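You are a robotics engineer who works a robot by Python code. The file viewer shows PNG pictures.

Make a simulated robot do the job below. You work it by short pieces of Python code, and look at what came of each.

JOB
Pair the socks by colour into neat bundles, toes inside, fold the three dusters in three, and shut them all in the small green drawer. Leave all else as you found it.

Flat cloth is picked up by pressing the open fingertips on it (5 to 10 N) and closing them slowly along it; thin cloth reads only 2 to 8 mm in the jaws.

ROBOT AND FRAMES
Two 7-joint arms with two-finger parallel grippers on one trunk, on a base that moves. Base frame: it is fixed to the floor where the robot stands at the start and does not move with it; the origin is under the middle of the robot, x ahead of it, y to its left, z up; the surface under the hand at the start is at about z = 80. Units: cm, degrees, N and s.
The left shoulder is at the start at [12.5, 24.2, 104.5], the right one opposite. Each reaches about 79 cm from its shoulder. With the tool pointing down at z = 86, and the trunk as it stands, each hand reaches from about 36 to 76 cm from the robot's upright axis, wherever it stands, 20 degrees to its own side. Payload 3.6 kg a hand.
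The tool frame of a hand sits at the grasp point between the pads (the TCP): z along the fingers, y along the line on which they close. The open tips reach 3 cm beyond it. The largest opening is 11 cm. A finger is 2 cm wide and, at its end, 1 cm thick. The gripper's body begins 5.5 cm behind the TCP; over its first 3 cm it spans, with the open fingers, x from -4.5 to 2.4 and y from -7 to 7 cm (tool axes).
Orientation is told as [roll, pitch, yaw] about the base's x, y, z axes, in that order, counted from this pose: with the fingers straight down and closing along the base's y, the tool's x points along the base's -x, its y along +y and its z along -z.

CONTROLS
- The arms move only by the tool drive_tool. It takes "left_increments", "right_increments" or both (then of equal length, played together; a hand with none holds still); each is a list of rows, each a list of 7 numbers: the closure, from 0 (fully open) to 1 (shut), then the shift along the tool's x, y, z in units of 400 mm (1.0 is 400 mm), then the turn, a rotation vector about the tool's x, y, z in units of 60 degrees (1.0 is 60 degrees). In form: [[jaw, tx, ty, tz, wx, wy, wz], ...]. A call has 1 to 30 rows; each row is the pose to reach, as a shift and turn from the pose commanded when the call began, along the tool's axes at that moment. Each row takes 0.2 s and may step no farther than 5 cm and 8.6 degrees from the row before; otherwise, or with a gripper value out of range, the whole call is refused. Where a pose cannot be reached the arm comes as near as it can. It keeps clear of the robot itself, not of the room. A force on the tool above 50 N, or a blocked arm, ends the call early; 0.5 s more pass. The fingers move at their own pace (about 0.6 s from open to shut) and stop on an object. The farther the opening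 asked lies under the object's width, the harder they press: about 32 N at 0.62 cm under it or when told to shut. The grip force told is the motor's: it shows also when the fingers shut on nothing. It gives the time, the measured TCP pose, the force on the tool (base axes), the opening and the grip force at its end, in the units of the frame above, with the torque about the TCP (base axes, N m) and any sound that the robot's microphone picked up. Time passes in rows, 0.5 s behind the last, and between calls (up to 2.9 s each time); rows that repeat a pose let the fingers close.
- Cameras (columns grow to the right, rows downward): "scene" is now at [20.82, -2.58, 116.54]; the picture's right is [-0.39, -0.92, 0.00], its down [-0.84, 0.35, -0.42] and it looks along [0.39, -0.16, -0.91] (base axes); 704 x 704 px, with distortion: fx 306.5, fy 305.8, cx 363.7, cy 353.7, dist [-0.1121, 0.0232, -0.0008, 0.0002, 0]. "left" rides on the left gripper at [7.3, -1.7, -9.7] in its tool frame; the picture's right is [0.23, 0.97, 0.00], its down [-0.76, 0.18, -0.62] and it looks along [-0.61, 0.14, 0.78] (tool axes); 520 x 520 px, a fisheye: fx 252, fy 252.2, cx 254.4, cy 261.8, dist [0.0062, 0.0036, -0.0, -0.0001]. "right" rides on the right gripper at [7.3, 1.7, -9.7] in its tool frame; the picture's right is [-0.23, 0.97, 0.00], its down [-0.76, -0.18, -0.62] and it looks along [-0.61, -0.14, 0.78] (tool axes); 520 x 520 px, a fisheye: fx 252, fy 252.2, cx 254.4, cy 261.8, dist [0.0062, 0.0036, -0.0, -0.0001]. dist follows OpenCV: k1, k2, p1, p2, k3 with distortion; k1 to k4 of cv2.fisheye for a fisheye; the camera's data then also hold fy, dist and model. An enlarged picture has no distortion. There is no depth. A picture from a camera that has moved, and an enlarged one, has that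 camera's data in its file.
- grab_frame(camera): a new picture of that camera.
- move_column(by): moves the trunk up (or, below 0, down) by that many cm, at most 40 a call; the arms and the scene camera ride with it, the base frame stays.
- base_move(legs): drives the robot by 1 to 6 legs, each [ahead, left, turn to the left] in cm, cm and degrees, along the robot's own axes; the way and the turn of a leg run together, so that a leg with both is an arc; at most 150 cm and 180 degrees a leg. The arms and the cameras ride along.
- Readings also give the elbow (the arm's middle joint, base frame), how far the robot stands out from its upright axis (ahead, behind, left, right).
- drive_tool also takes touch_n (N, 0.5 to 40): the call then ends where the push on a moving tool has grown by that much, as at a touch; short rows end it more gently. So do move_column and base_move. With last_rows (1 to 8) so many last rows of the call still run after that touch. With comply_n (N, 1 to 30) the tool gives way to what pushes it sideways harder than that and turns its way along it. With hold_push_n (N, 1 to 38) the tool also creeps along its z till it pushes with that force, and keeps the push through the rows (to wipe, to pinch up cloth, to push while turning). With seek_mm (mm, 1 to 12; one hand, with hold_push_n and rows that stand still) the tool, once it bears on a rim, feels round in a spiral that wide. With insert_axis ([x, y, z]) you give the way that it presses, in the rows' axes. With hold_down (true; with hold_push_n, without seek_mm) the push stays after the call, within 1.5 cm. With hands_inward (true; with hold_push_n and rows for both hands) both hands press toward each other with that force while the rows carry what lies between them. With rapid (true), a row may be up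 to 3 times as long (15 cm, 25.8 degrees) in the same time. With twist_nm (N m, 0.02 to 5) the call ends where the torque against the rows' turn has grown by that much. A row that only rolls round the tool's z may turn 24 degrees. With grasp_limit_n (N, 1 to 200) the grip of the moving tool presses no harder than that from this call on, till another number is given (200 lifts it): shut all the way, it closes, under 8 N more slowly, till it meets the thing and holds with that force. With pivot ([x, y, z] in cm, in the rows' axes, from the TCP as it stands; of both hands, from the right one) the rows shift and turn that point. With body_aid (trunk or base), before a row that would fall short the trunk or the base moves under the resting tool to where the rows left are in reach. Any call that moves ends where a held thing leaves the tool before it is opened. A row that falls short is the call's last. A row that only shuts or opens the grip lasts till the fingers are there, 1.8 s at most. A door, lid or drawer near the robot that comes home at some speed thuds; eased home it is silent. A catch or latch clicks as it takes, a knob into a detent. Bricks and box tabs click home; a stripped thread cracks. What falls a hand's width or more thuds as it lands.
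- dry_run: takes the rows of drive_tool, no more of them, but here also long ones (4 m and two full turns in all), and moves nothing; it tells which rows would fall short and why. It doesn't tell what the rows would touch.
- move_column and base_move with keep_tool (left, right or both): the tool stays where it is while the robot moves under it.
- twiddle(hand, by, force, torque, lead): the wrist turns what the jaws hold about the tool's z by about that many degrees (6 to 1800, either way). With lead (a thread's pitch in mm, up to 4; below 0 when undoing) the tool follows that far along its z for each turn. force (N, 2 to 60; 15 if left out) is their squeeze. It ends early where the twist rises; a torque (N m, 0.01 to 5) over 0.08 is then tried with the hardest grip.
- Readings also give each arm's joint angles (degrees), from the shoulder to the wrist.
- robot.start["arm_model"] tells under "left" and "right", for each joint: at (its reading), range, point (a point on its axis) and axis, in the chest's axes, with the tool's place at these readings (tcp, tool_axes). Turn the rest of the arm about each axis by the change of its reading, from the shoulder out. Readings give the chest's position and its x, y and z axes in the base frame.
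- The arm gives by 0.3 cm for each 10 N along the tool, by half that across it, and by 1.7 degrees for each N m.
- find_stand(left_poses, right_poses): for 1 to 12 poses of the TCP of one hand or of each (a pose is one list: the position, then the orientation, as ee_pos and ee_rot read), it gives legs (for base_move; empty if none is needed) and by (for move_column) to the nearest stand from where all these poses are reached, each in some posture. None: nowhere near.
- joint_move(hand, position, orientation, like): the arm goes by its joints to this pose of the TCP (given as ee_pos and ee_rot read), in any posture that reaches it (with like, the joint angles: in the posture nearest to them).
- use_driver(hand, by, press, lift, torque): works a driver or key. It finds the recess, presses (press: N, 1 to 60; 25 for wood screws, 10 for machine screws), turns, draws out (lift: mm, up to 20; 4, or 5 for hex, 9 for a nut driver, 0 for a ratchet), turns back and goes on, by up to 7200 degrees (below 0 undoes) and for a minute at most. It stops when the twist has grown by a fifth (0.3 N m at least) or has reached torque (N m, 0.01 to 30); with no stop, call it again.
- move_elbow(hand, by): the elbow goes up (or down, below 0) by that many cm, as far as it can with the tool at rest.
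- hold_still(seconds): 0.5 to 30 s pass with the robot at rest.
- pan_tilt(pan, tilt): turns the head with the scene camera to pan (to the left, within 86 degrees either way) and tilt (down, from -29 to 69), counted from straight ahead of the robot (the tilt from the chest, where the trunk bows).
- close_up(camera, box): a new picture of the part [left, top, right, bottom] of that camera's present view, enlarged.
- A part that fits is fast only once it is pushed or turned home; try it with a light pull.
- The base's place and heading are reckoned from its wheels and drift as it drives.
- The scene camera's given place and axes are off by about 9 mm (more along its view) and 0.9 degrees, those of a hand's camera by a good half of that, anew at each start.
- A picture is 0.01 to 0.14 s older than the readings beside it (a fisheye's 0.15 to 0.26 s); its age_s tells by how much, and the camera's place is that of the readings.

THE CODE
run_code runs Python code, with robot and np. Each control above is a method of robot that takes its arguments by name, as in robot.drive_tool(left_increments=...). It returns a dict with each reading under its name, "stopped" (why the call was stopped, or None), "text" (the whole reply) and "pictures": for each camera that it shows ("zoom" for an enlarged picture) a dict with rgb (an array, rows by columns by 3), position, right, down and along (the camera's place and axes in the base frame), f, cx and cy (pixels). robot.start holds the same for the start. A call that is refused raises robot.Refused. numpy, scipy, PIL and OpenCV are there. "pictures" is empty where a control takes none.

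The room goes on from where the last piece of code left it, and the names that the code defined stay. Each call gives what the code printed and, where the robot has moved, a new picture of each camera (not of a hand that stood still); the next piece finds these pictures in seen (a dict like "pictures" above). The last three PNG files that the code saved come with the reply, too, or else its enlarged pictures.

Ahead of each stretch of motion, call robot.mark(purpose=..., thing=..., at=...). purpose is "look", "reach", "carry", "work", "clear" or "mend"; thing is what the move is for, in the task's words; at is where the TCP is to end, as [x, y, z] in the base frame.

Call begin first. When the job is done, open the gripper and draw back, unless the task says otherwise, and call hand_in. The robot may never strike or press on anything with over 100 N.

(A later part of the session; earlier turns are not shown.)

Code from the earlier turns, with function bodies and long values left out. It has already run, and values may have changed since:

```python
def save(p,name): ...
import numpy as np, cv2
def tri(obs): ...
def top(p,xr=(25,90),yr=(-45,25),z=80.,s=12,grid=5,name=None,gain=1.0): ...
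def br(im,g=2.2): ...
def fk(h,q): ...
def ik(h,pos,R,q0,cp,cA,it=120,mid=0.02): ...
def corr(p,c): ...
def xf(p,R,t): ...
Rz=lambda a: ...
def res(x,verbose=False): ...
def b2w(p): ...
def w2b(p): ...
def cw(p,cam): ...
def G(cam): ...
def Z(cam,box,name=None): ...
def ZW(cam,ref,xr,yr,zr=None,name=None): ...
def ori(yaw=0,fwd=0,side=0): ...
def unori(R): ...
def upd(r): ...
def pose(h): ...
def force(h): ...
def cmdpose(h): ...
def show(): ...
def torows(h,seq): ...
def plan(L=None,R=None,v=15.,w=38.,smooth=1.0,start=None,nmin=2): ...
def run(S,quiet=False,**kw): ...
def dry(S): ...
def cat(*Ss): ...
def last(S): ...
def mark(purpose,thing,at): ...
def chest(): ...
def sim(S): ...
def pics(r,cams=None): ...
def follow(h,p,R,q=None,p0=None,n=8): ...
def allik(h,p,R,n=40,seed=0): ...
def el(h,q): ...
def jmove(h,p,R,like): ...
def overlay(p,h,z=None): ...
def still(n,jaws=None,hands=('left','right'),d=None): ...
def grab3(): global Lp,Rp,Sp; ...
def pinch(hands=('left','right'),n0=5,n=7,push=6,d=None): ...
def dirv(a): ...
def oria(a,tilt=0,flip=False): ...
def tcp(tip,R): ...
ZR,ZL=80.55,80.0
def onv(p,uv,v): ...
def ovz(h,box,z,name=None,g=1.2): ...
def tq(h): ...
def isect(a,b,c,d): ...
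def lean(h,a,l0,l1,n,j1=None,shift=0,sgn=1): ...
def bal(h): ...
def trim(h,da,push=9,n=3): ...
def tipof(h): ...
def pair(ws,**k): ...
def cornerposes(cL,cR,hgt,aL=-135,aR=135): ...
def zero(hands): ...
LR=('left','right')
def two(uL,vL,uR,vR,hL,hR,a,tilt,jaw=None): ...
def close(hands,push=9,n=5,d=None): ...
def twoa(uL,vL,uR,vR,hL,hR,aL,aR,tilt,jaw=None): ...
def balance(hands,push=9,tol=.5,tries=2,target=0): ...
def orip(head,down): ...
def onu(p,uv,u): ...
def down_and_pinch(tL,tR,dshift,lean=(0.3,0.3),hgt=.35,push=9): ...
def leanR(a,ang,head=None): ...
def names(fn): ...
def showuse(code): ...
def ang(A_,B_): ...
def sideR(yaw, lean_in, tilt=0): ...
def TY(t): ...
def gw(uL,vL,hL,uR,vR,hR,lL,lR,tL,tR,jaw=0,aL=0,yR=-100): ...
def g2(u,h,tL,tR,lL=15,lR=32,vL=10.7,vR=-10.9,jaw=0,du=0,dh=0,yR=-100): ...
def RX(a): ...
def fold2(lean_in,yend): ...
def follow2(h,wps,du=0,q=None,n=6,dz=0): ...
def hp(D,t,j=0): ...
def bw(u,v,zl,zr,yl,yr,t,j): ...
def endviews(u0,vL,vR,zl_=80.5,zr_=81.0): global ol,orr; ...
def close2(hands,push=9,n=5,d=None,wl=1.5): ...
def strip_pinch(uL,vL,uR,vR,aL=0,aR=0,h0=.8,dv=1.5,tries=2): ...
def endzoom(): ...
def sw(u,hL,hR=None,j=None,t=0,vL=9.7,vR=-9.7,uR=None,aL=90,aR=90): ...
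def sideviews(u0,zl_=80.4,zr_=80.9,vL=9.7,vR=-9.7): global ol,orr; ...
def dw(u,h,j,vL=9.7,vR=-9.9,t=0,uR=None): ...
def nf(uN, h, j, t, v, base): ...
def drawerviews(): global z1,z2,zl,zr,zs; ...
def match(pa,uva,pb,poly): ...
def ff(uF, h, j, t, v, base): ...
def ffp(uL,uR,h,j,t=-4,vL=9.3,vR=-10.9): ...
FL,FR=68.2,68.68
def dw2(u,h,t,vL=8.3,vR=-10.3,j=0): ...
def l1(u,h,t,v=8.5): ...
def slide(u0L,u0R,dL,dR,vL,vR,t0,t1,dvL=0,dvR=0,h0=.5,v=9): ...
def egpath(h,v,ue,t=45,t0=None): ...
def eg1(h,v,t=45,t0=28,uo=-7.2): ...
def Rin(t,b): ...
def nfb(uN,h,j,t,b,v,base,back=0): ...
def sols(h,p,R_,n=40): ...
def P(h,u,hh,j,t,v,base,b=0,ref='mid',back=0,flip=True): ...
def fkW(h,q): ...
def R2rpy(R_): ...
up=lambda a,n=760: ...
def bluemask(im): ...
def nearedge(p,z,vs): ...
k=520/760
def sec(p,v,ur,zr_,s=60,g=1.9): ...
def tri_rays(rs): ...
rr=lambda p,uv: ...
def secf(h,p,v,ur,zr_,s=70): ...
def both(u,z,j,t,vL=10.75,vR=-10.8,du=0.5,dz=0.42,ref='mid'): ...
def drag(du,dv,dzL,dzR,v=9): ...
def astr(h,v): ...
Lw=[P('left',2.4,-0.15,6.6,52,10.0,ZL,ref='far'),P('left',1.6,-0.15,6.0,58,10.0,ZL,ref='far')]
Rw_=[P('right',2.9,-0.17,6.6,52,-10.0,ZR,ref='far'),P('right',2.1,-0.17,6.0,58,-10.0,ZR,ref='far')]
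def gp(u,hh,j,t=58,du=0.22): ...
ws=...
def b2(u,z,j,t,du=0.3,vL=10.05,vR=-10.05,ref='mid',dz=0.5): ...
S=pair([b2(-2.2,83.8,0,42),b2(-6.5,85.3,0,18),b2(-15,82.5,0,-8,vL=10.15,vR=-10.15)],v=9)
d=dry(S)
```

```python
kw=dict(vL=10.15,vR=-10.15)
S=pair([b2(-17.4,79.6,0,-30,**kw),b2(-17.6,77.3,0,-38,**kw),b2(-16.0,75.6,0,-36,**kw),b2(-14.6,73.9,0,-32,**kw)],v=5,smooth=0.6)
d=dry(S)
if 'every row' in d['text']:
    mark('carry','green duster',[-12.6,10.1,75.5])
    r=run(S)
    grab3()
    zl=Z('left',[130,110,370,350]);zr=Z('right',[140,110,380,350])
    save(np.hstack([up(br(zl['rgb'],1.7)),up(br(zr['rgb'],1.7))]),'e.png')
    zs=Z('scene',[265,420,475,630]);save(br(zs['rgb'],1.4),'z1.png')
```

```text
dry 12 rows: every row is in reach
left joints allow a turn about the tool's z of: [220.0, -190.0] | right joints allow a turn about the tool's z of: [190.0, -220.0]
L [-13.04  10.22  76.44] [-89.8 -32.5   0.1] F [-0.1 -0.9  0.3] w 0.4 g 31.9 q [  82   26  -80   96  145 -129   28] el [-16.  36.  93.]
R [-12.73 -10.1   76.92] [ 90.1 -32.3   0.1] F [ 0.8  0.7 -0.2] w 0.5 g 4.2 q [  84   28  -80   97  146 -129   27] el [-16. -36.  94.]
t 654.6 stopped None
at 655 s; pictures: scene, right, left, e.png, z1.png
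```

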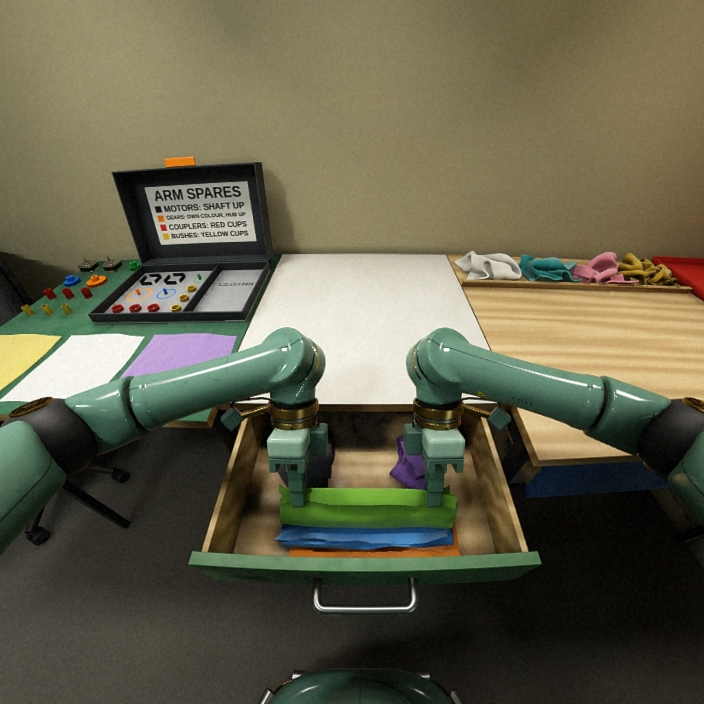

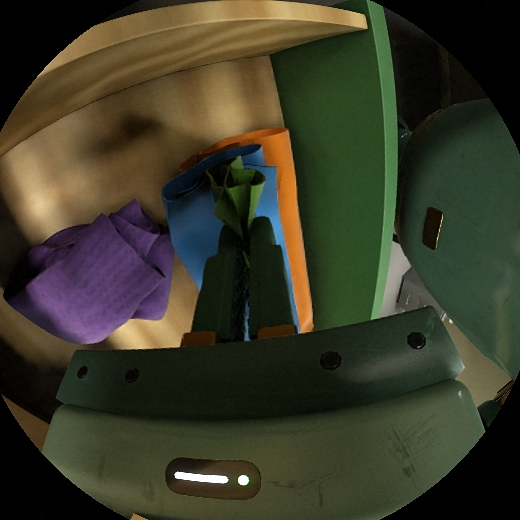

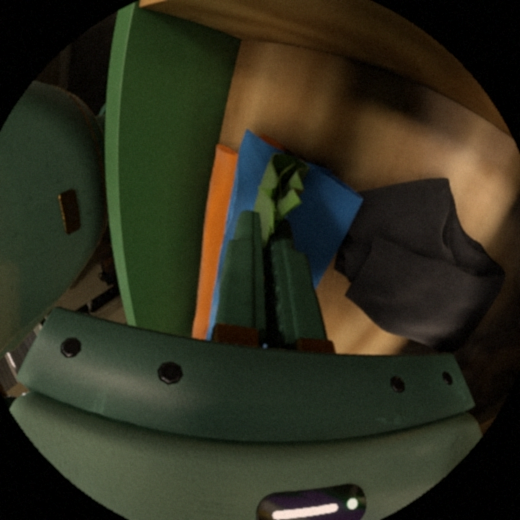

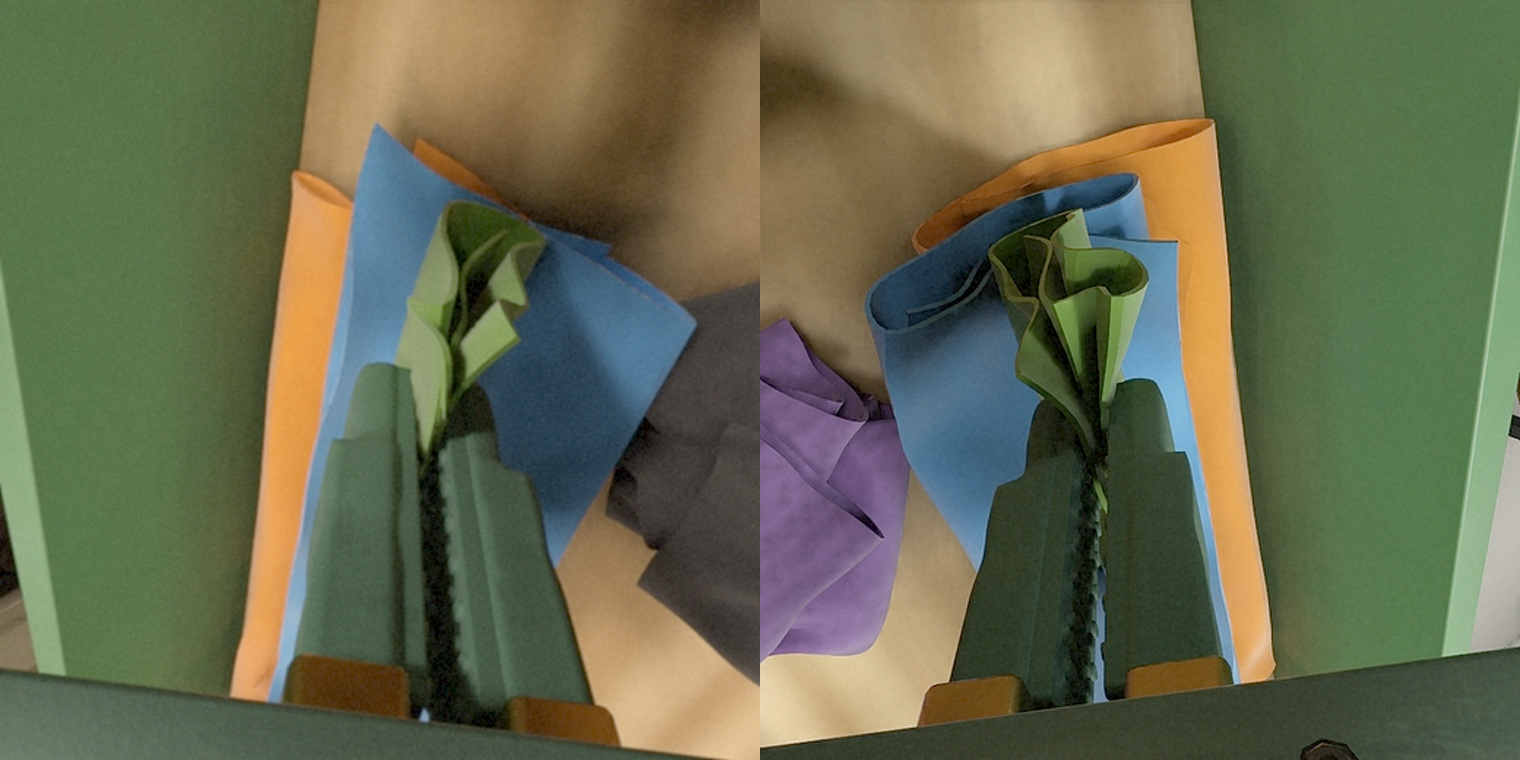

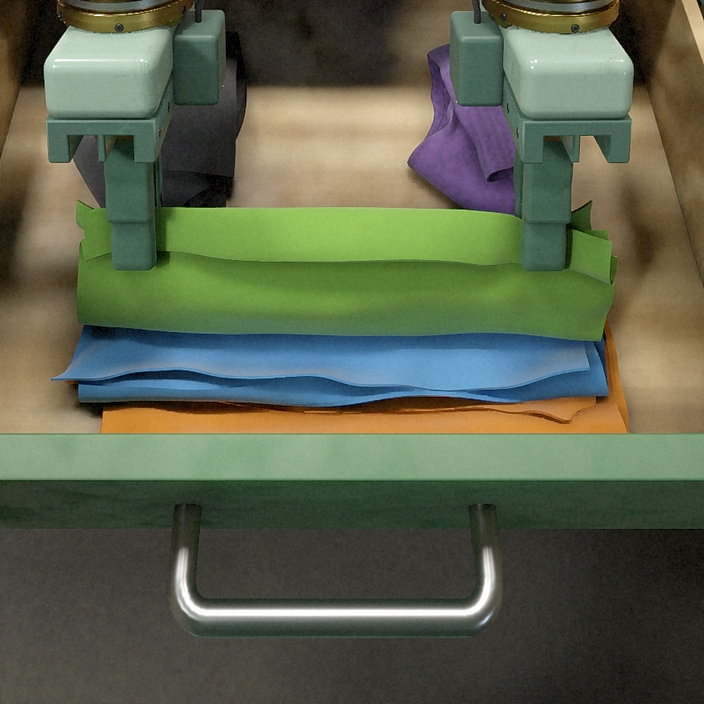

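```python
show();print(tipof('left'),tipof('right'))
grab3()
zl=Z('left',[190,130,340,280]);zr=Z('right',[170,130,320,280])
save(np.hstack([up(br(zl['rgb'],1.8)),up(br(zr['rgb'],1.8))]),'e.png')
save(np.hstack([secf('left',zl,13.2,(-22,-9),(68,78),50),secf('right',zr,-13.4,(-22,-9),(68,78),50)]),'o.png')
zs=Z('scene',[265,420,475,630]);top(zs,(-25,-7),(-16,16),71.3,s=30,grid=1,name='top.png',gain=1.4)
```

```text
L [-13.04  10.22  76.44] [-89.8 -32.5   0.1] F [-0.1 -0.9  0.3] w 0.4 g 31.9 q [  82   26  -80   96  145 -129   28] el [-16.  36.  93.]
R [-12.73 -10.1   76.92] [ 90.1 -32.3   0.1] F [ 0.8  0.7 -0.2] w 0.5 g 4.2 q [  84   28  -80   97  146 -129   27] el [-16. -36.  94.]
t 654.6 stopped None
[-14.65  10.22  73.91] [-14.34 -10.1   74.38]
at 655 s; pictures: e.png, o.png, top.png
```

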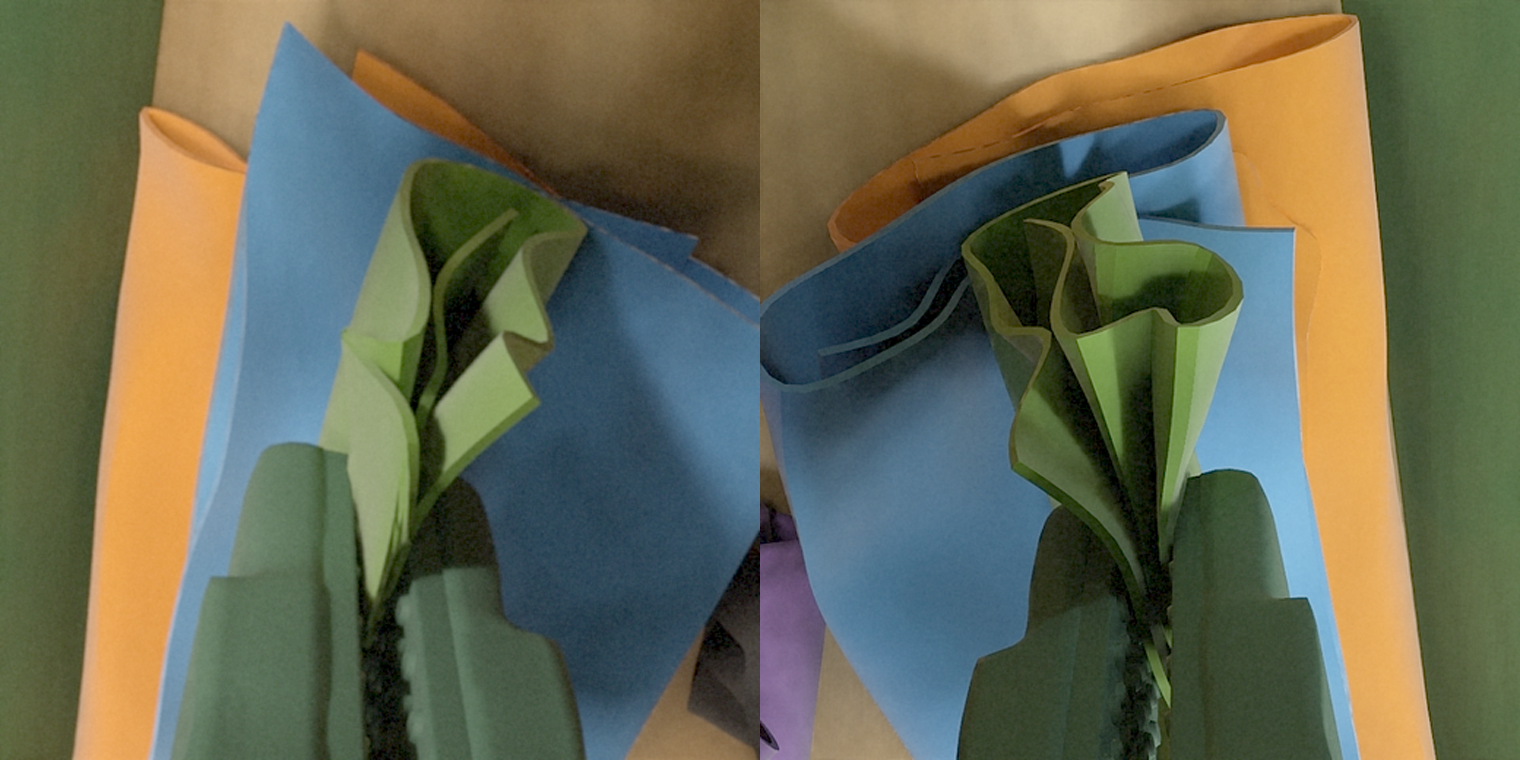

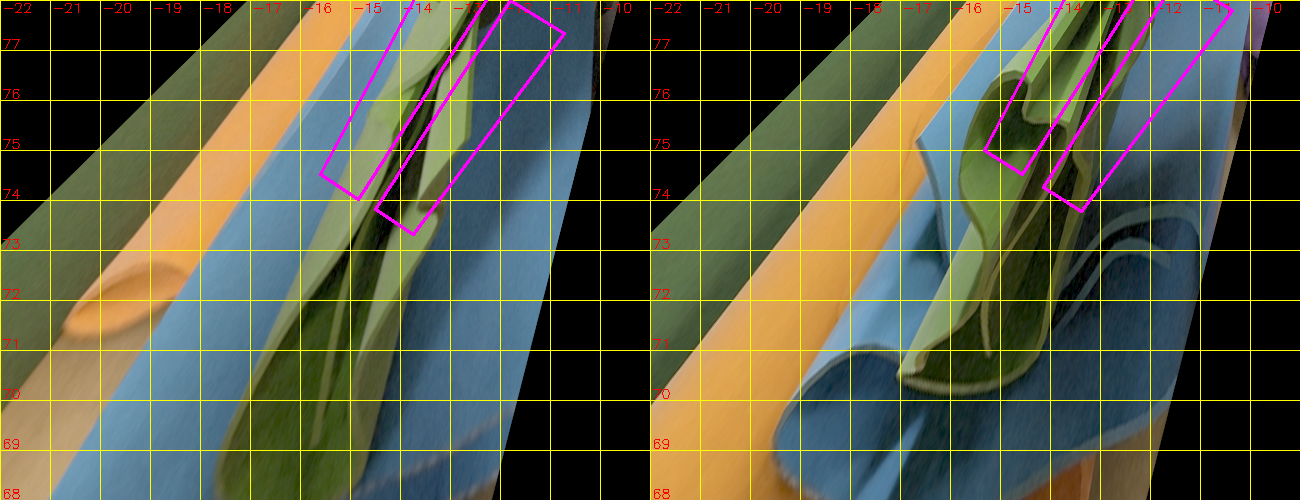

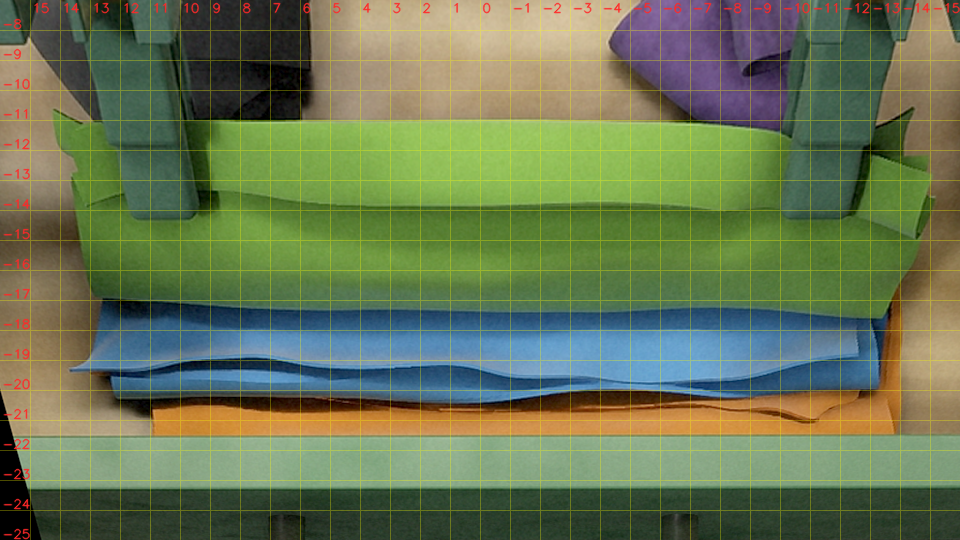

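```python
kw=dict(vL=10.15,vR=-10.15)
S=pair([b2(-15.6,75.7,0,-35,**kw),b2(-17.7,75.6,0,-39,**kw),b2(-17.9,74.2,0,-39,**kw),b2(-16.6,73.2,0,-37,**kw),b2(-15.5,72.4,0,-35,**kw)],v=4.5,smooth=0.5)
d=dry(S)
if 'every row' in d['text']:
    mark('carry','green duster',[-13.8,10.1,74.9])
    r=run(S)
    grab3()
    zl=Z('left',[130,110,370,350]);zr=Z('right',[140,110,380,350])
    save(np.hstack([up(br(zl['rgb'],1.8)),up(br(zr['rgb'],1.8))]),'e.png')
    zs=Z('scene',[265,420,475,630]);top(zs,(-25,-7),(-16,16),71.3,s=30,grid=1,name='top.png',gain=1.4)
```

```text
dry 10 rows: every row is in reach
left joints allow a turn about the tool's z of: [220.0, -190.0] | right joints allow a turn about the tool's z of: [190.0, -220.0]
L [-13.77  10.11  74.9 ] [-90.1 -34.9   0. ] F [-0.1 -0.7  0.3] w 0.4 g 32.3 q [  80   25  -80   95  145 -129   27] el [-17.  36.  92.]
R [-13.48 -10.15  75.35] [ 90.2 -34.8  -0.5] F [ 0.6  0.2 -0.1] w 0.5 g 4.2 q [  82   27  -81   96  146 -129   26] el [-17. -35.  92.]
t 657.2 stopped None
at 657 s; pictures: scene, right, left, e.png, top.png
```

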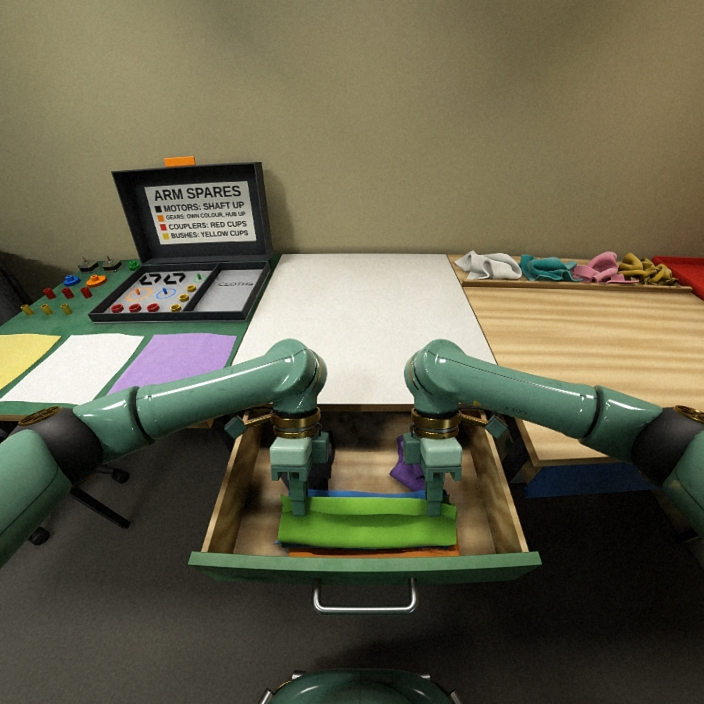

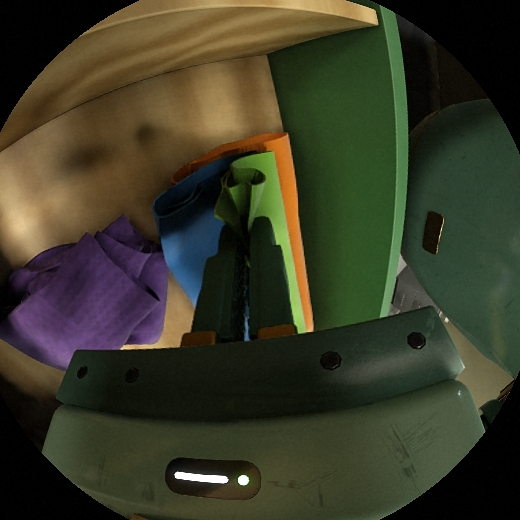

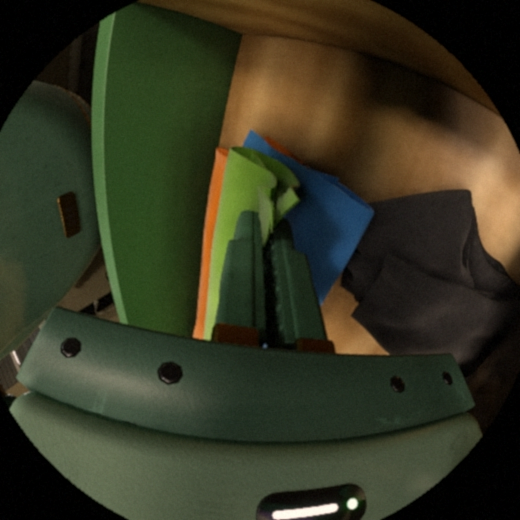

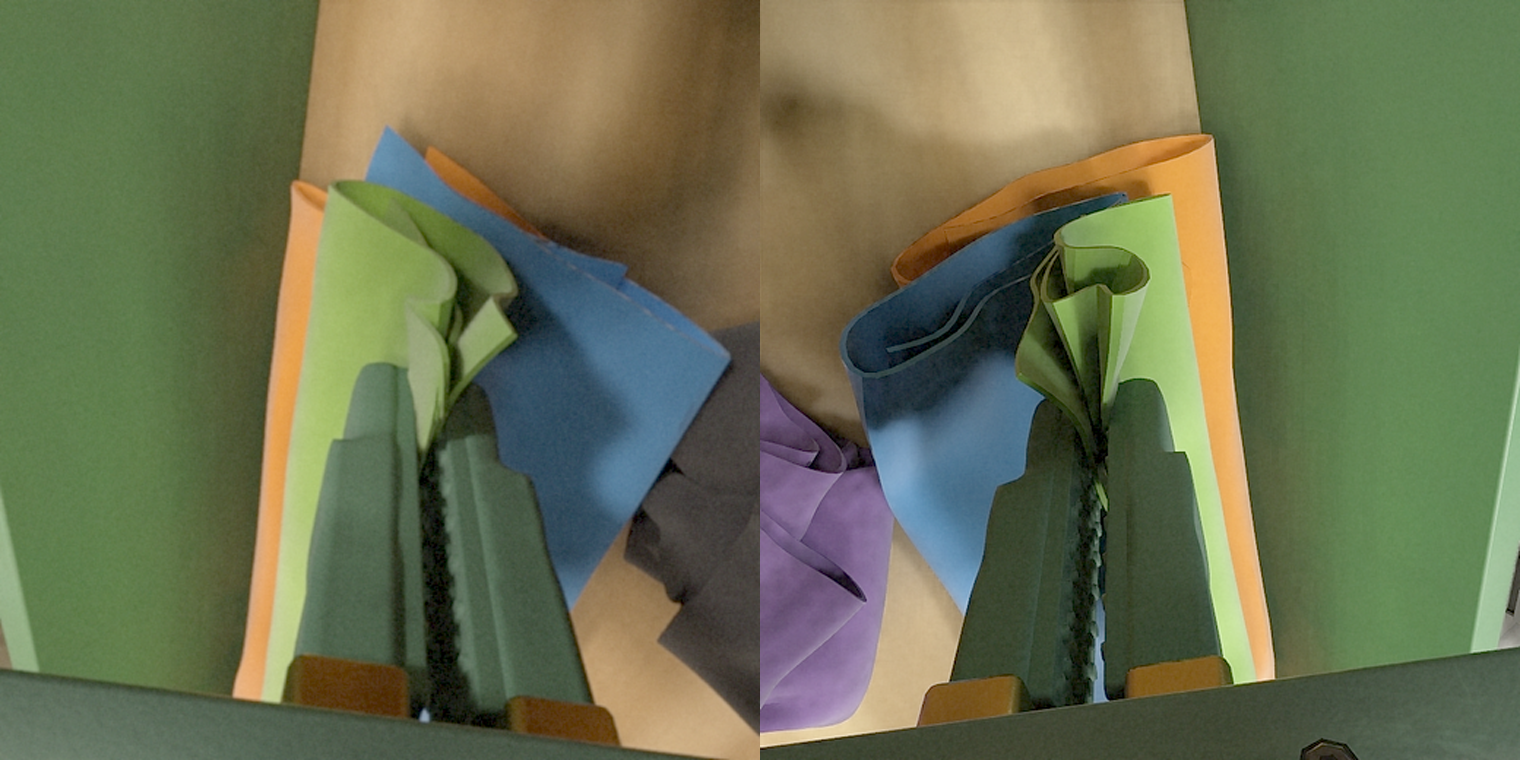

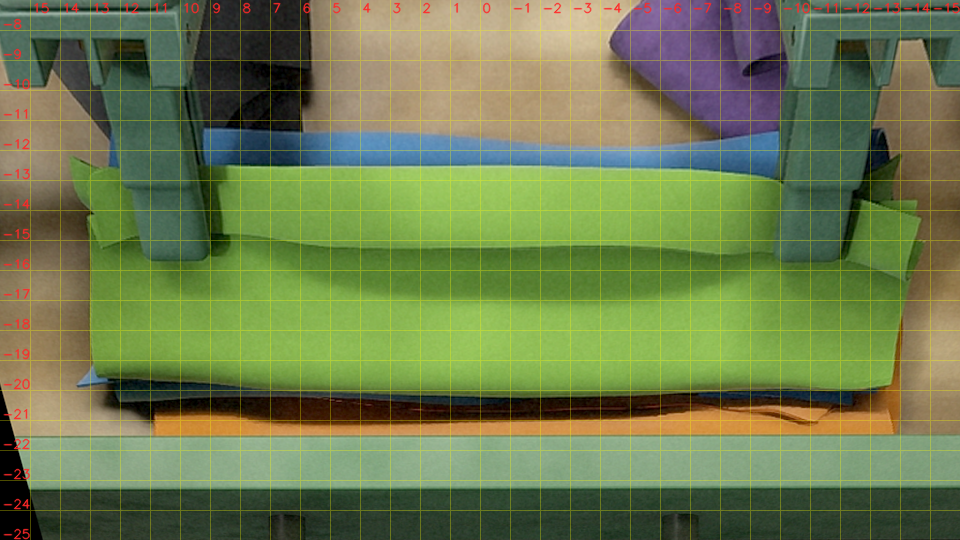

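```python
kw=dict(vL=10.15,vR=-10.15,ref='near')
S0=pair([b2(-15.5,72.9,1.8,-34,**kw)],v=3,nmin=3)
S0=cat(S0,{h:[S0[h][-1]] for h in LR})
mark('clear','green duster',[-11,10.1,81])
r=run(S0,quiet=True)
S1=pair([b2(-13.9,73.2,1.8,-30,**kw),b2(-12.5,74.2,1.8,-25,**kw),b2(-12.3,79.0,1.8,-12,**kw)],v=4.5,smooth=0.5)
d=dry(S1)
r=run(S1)
grab3()
zl=Z('left',[130,70,370,310]);zr=Z('right',[140,70,380,310])
save(np.hstack([up(br(zl['rgb'],1.7)),up(br(zr['rgb'],1.7))]),'e.png')
zs=Z('scene',[265,420,475,630]);save(br(zs['rgb'],1.4),'z1.png')
```

```text
left joints allow a turn about the tool's z of: [220.0, -190.0] | right joints allow a turn about the tool's z of: [190.0, -220.0]
dry 11 rows: every row is in reach
left joints allow a turn about the tool's z of: [230.0, -190.0] | right joints allow a turn about the tool's z of: [190.0, -230.0]
L [-10.71  10.12  81.75] [-90.2 -12.2  -0.1] F [-0.1 -0.2  0.4] w 1.82 g 0.0 q [  88   29  -76  110  134 -128   36] el [-16.  37.  96.]
R [-10.52 -10.27  82.23] [ 89.7 -12.1   0.5] F [ 0.5 -0.3 -0.3] w 1.8 g 0.2 q [  90   32  -77  111  134 -126   33] el [-16. -38.  97.]
t 661.2 stopped None
at 661 s; pictures: scene, right, left, e.png, z1.png
```

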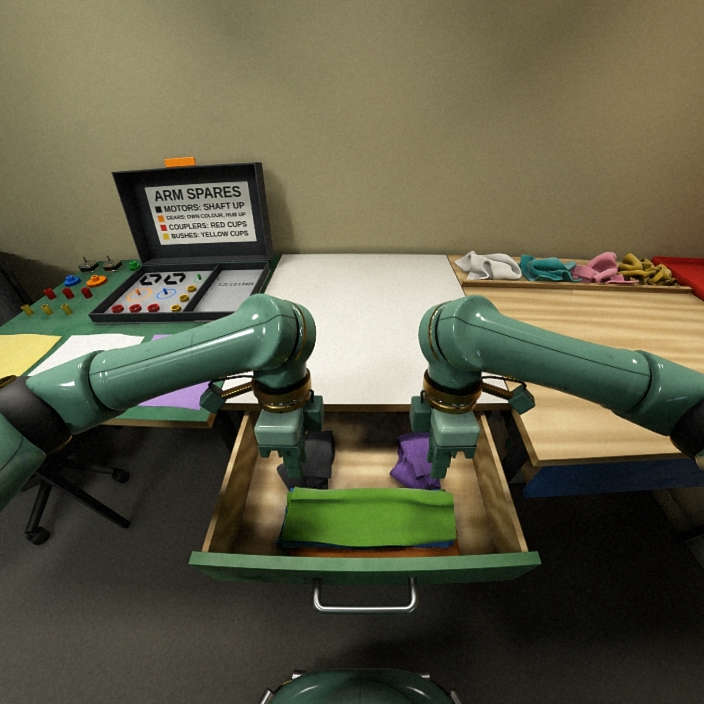

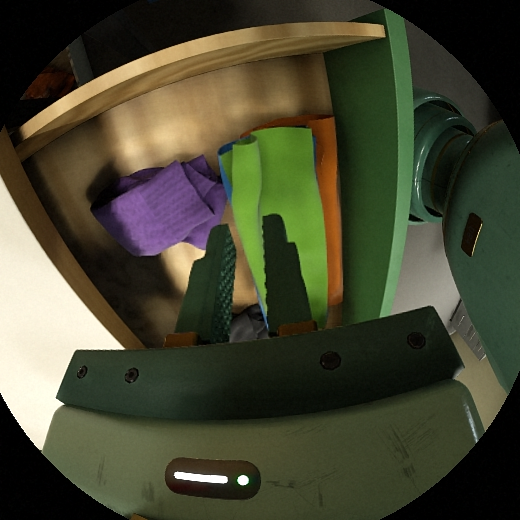

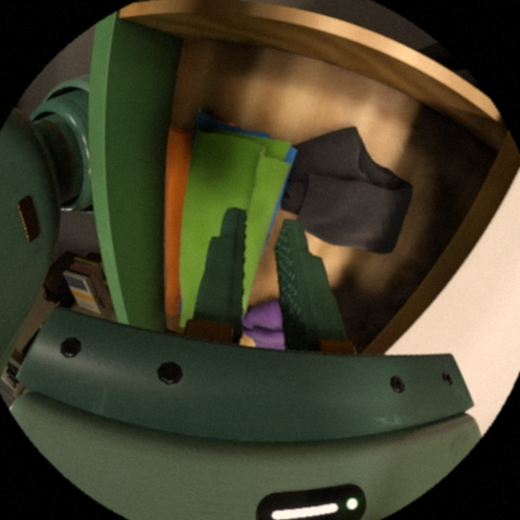

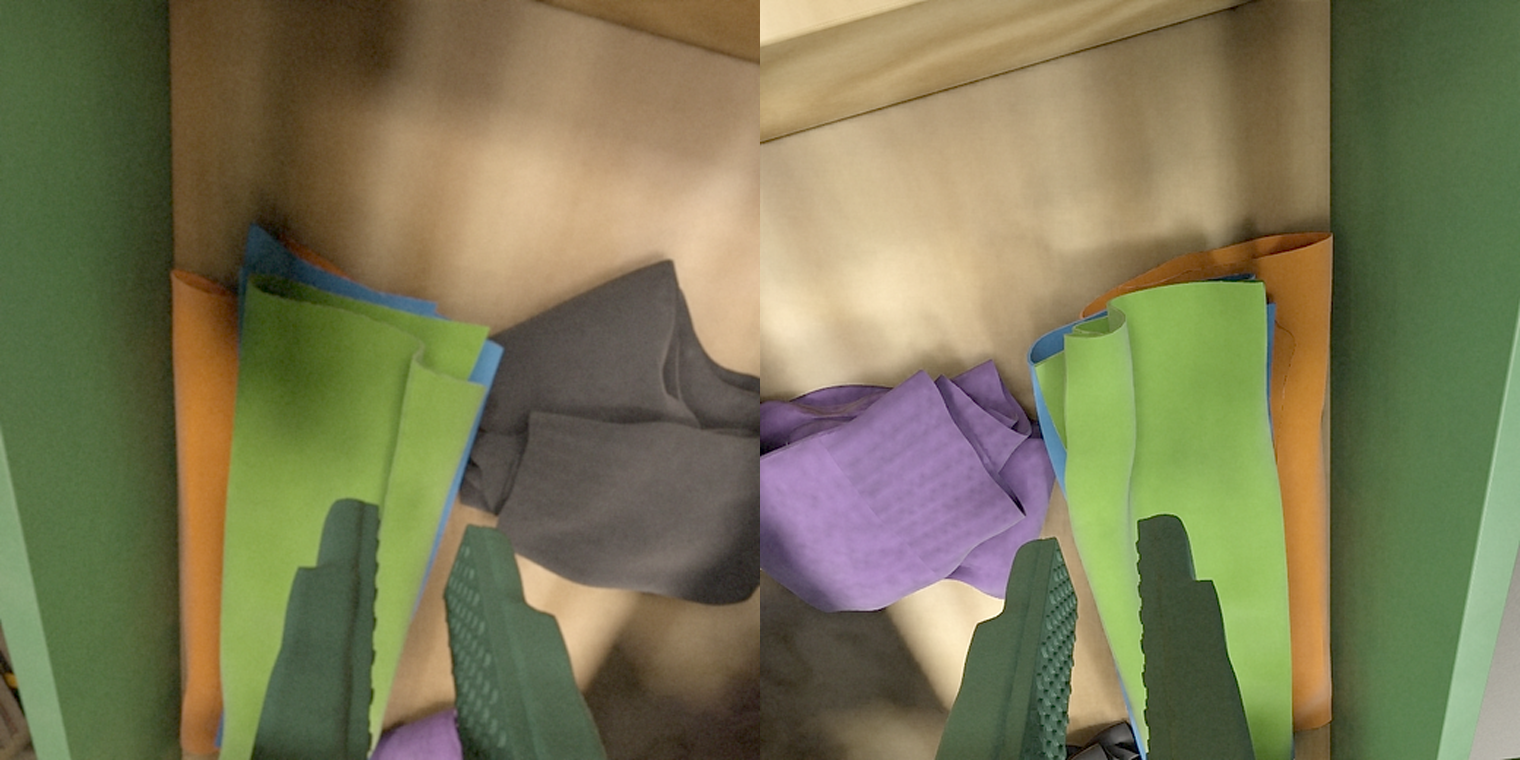

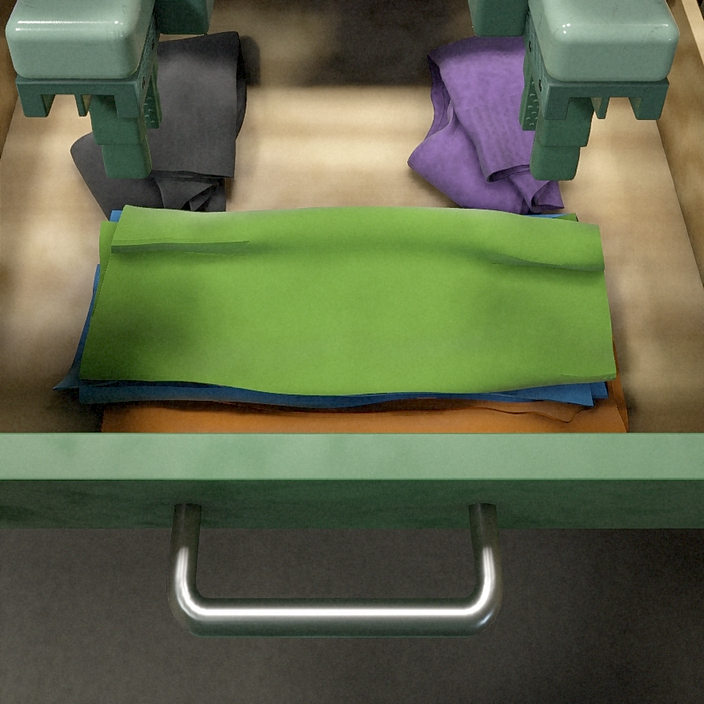

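```python
zl=Z('left',[190,100,310,220]);zr=Z('right',[205,95,325,215])
save(np.hstack([up(br(zl['rgb'],1.7)),up(br(zr['rgb'],1.7))]),'e.png')
zs=Z('scene',[270,470,350,550]);zs2=Z('scene',[390,470,470,550])
save(np.hstack([br(zs['rgb'],1.4),br(zs2['rgb'],1.4)]),'z1.png')
```

```text
at 661 s; pictures: e.png, z1.png
```

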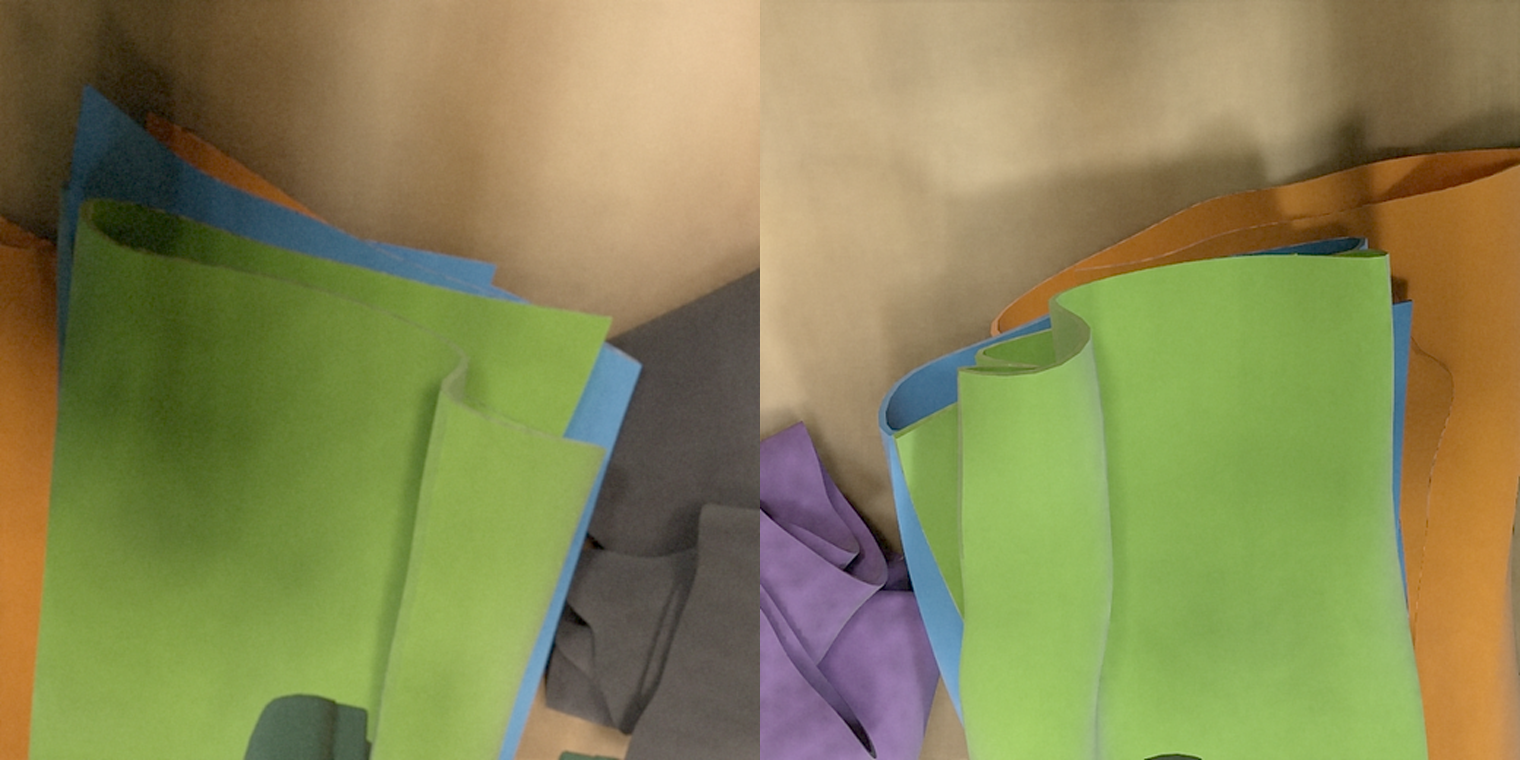

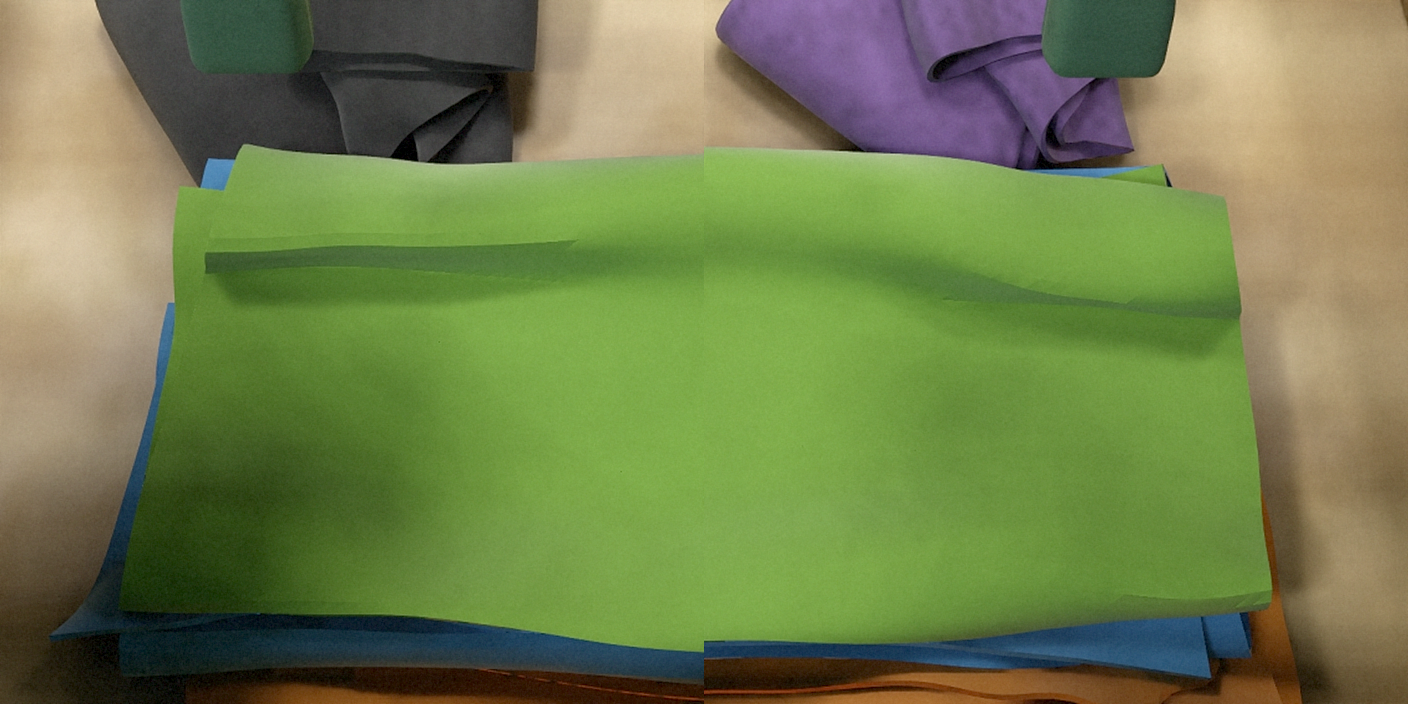

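```python
print('R pleat',tri([(zr,(330*k,335*k)),(zs2,(537,315))]),'far',tri([(zr,(200*k,368*k)),(zs2,(522,197))]),'flap',tri([(zr,(136*k,435*k)),(zs2,(460,166))]),'near',tri([(zr,(628*k,255*k)),(zs2,(567,600))]))
print('L pleat',tri([(zl,(443*k,388*k)),(zs,(206,255))]),'far',tri([(zl,(604*k,446*k)),(zs,(243,146))]),'flap',tri([(zl,(612*k,318*k)),(zs,(179,187))]),'near',tri([(zl,(82*k,205*k)),(zs,(121,608))]))
print('orange R corner',tri([(zr,(690*k,370*k)),(zs2,(500,700))]))
```

```text
R pleat (array([-14.43, -13.99,  72.15]), [0.2, 0.2]) far (array([-12.4 , -14.11,  72.61]), [0.14, 0.14]) flap (array([-11.31, -13.28,  71.54]), [0.17, 0.17]) near (array([-19.2 , -13.68,  71.53]), [0.1, 0.1])
L pleat (array([-13.31,  12.17,  71.1 ]), [0.35, 0.35]) far (array([-10.78,  11.91,  70.32]), [0.29, 0.29]) flap (array([-11.23,  13.42,  69.29]), [0.36, 0.36]) near (array([-19.35,  12.9 ,  70.47]), [0.49, 0.49])
orange R corner (array([-20.48, -11.95,  71.23]), [0.42, 0.42])
at 661 s; pictures: none, as the robot has not moved
```

```python
Lw=[P('left',u,z-FL,j,t_,10.4,FL) for u,z,j,t_ in ((-13.2,74.0,0.0,-8),(-13.1,71.6,0,-8),(-11.3,71.4,0,-8),(-11.2,73.0,0,-8),(-12,80,0,-8))]
Rw_=[P('right',u,z-FR,j,t_,-11.0,FR) for u,z,j,t_ in ((-13.7,74.4,0.0,-8),(-13.6,71.9,0,-8),(-11.7,71.7,0,-8),(-11.7,73.4,0,-8),(-12,80.5,0,-8))]
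Sa=plan(L=Lw[:1],R=Rw_[:1],v=9)
Sb=plan(L=Lw[1:4],R=Rw_[1:4],v=3.5,smooth=0.3,start=last(Sa))
Sc=plan(L=Lw[4:],R=Rw_[4:],v=10,start=last(Sb))
S=cat(Sa,Sb,Sc)
d=dry(S)
print([np.round((p+3*R_[:,2])[[0,2]],1).tolist() for p,R_,j in S['right']])
if 'every row' in d['text']:
    mark('work','green duster',Lw[2][0])
    r=run(S)
    grab3()
    zl=Z('left',[170,85,330,245]);zr=Z('right',[180,80,340,240])
    save(np.hstack([up(br(zl['rgb'],1.7)),up(br(zr['rgb'],1.7))]),'e.png')
    zs=Z('scene',[265,420,475,630]);save(br(zs['rgb'],1.4),'z1.png')
```

```text
dry 22 rows: every row is in reach
[[-11.3, 78.9], [-11.8, 78.1], [-12.4, 76.8], [-13.1, 75.6], [-13.5, 74.7], [-13.7, 74.4], [-13.7, 74.0], [-13.7, 73.3], [-13.6, 72.7], [-13.6, 72.0], [-13.0, 71.8], [-12.4, 71.8], [-11.8, 71.7], [-11.7, 72.3], [-11.7, 73.0], [-11.7, 73.4], [-11.7, 73.9], [-11.8, 75.1], [-11.8, 77.0], [-11.9, 78.8], [-12.0, 80.0], [-12.0, 80.5]]
left joints allow a turn about the tool's z of: [230.0, -190.0] | right joints allow a turn about the tool's z of: [190.0, -230.0]
L [-11.68  10.41  83.03] [-90.1  -7.9   0.1] F [-0.2 -0.1  0.1] w 0.0 g 22.6 q [  90   30  -76  116  132 -128   40] el [-16.  38.  97.]
R [-11.56 -10.99  83.47] [90.2 -7.9 -0. ] F [ 0.7 -0.3 -0.2] w 0.0 g 25.1 q [  91   34  -76  117  133 -126   37] el [-17. -39.  98.]
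t 666.1 stopped None
at 666 s; pictures: scene, right, left, e.png, z1.png
```

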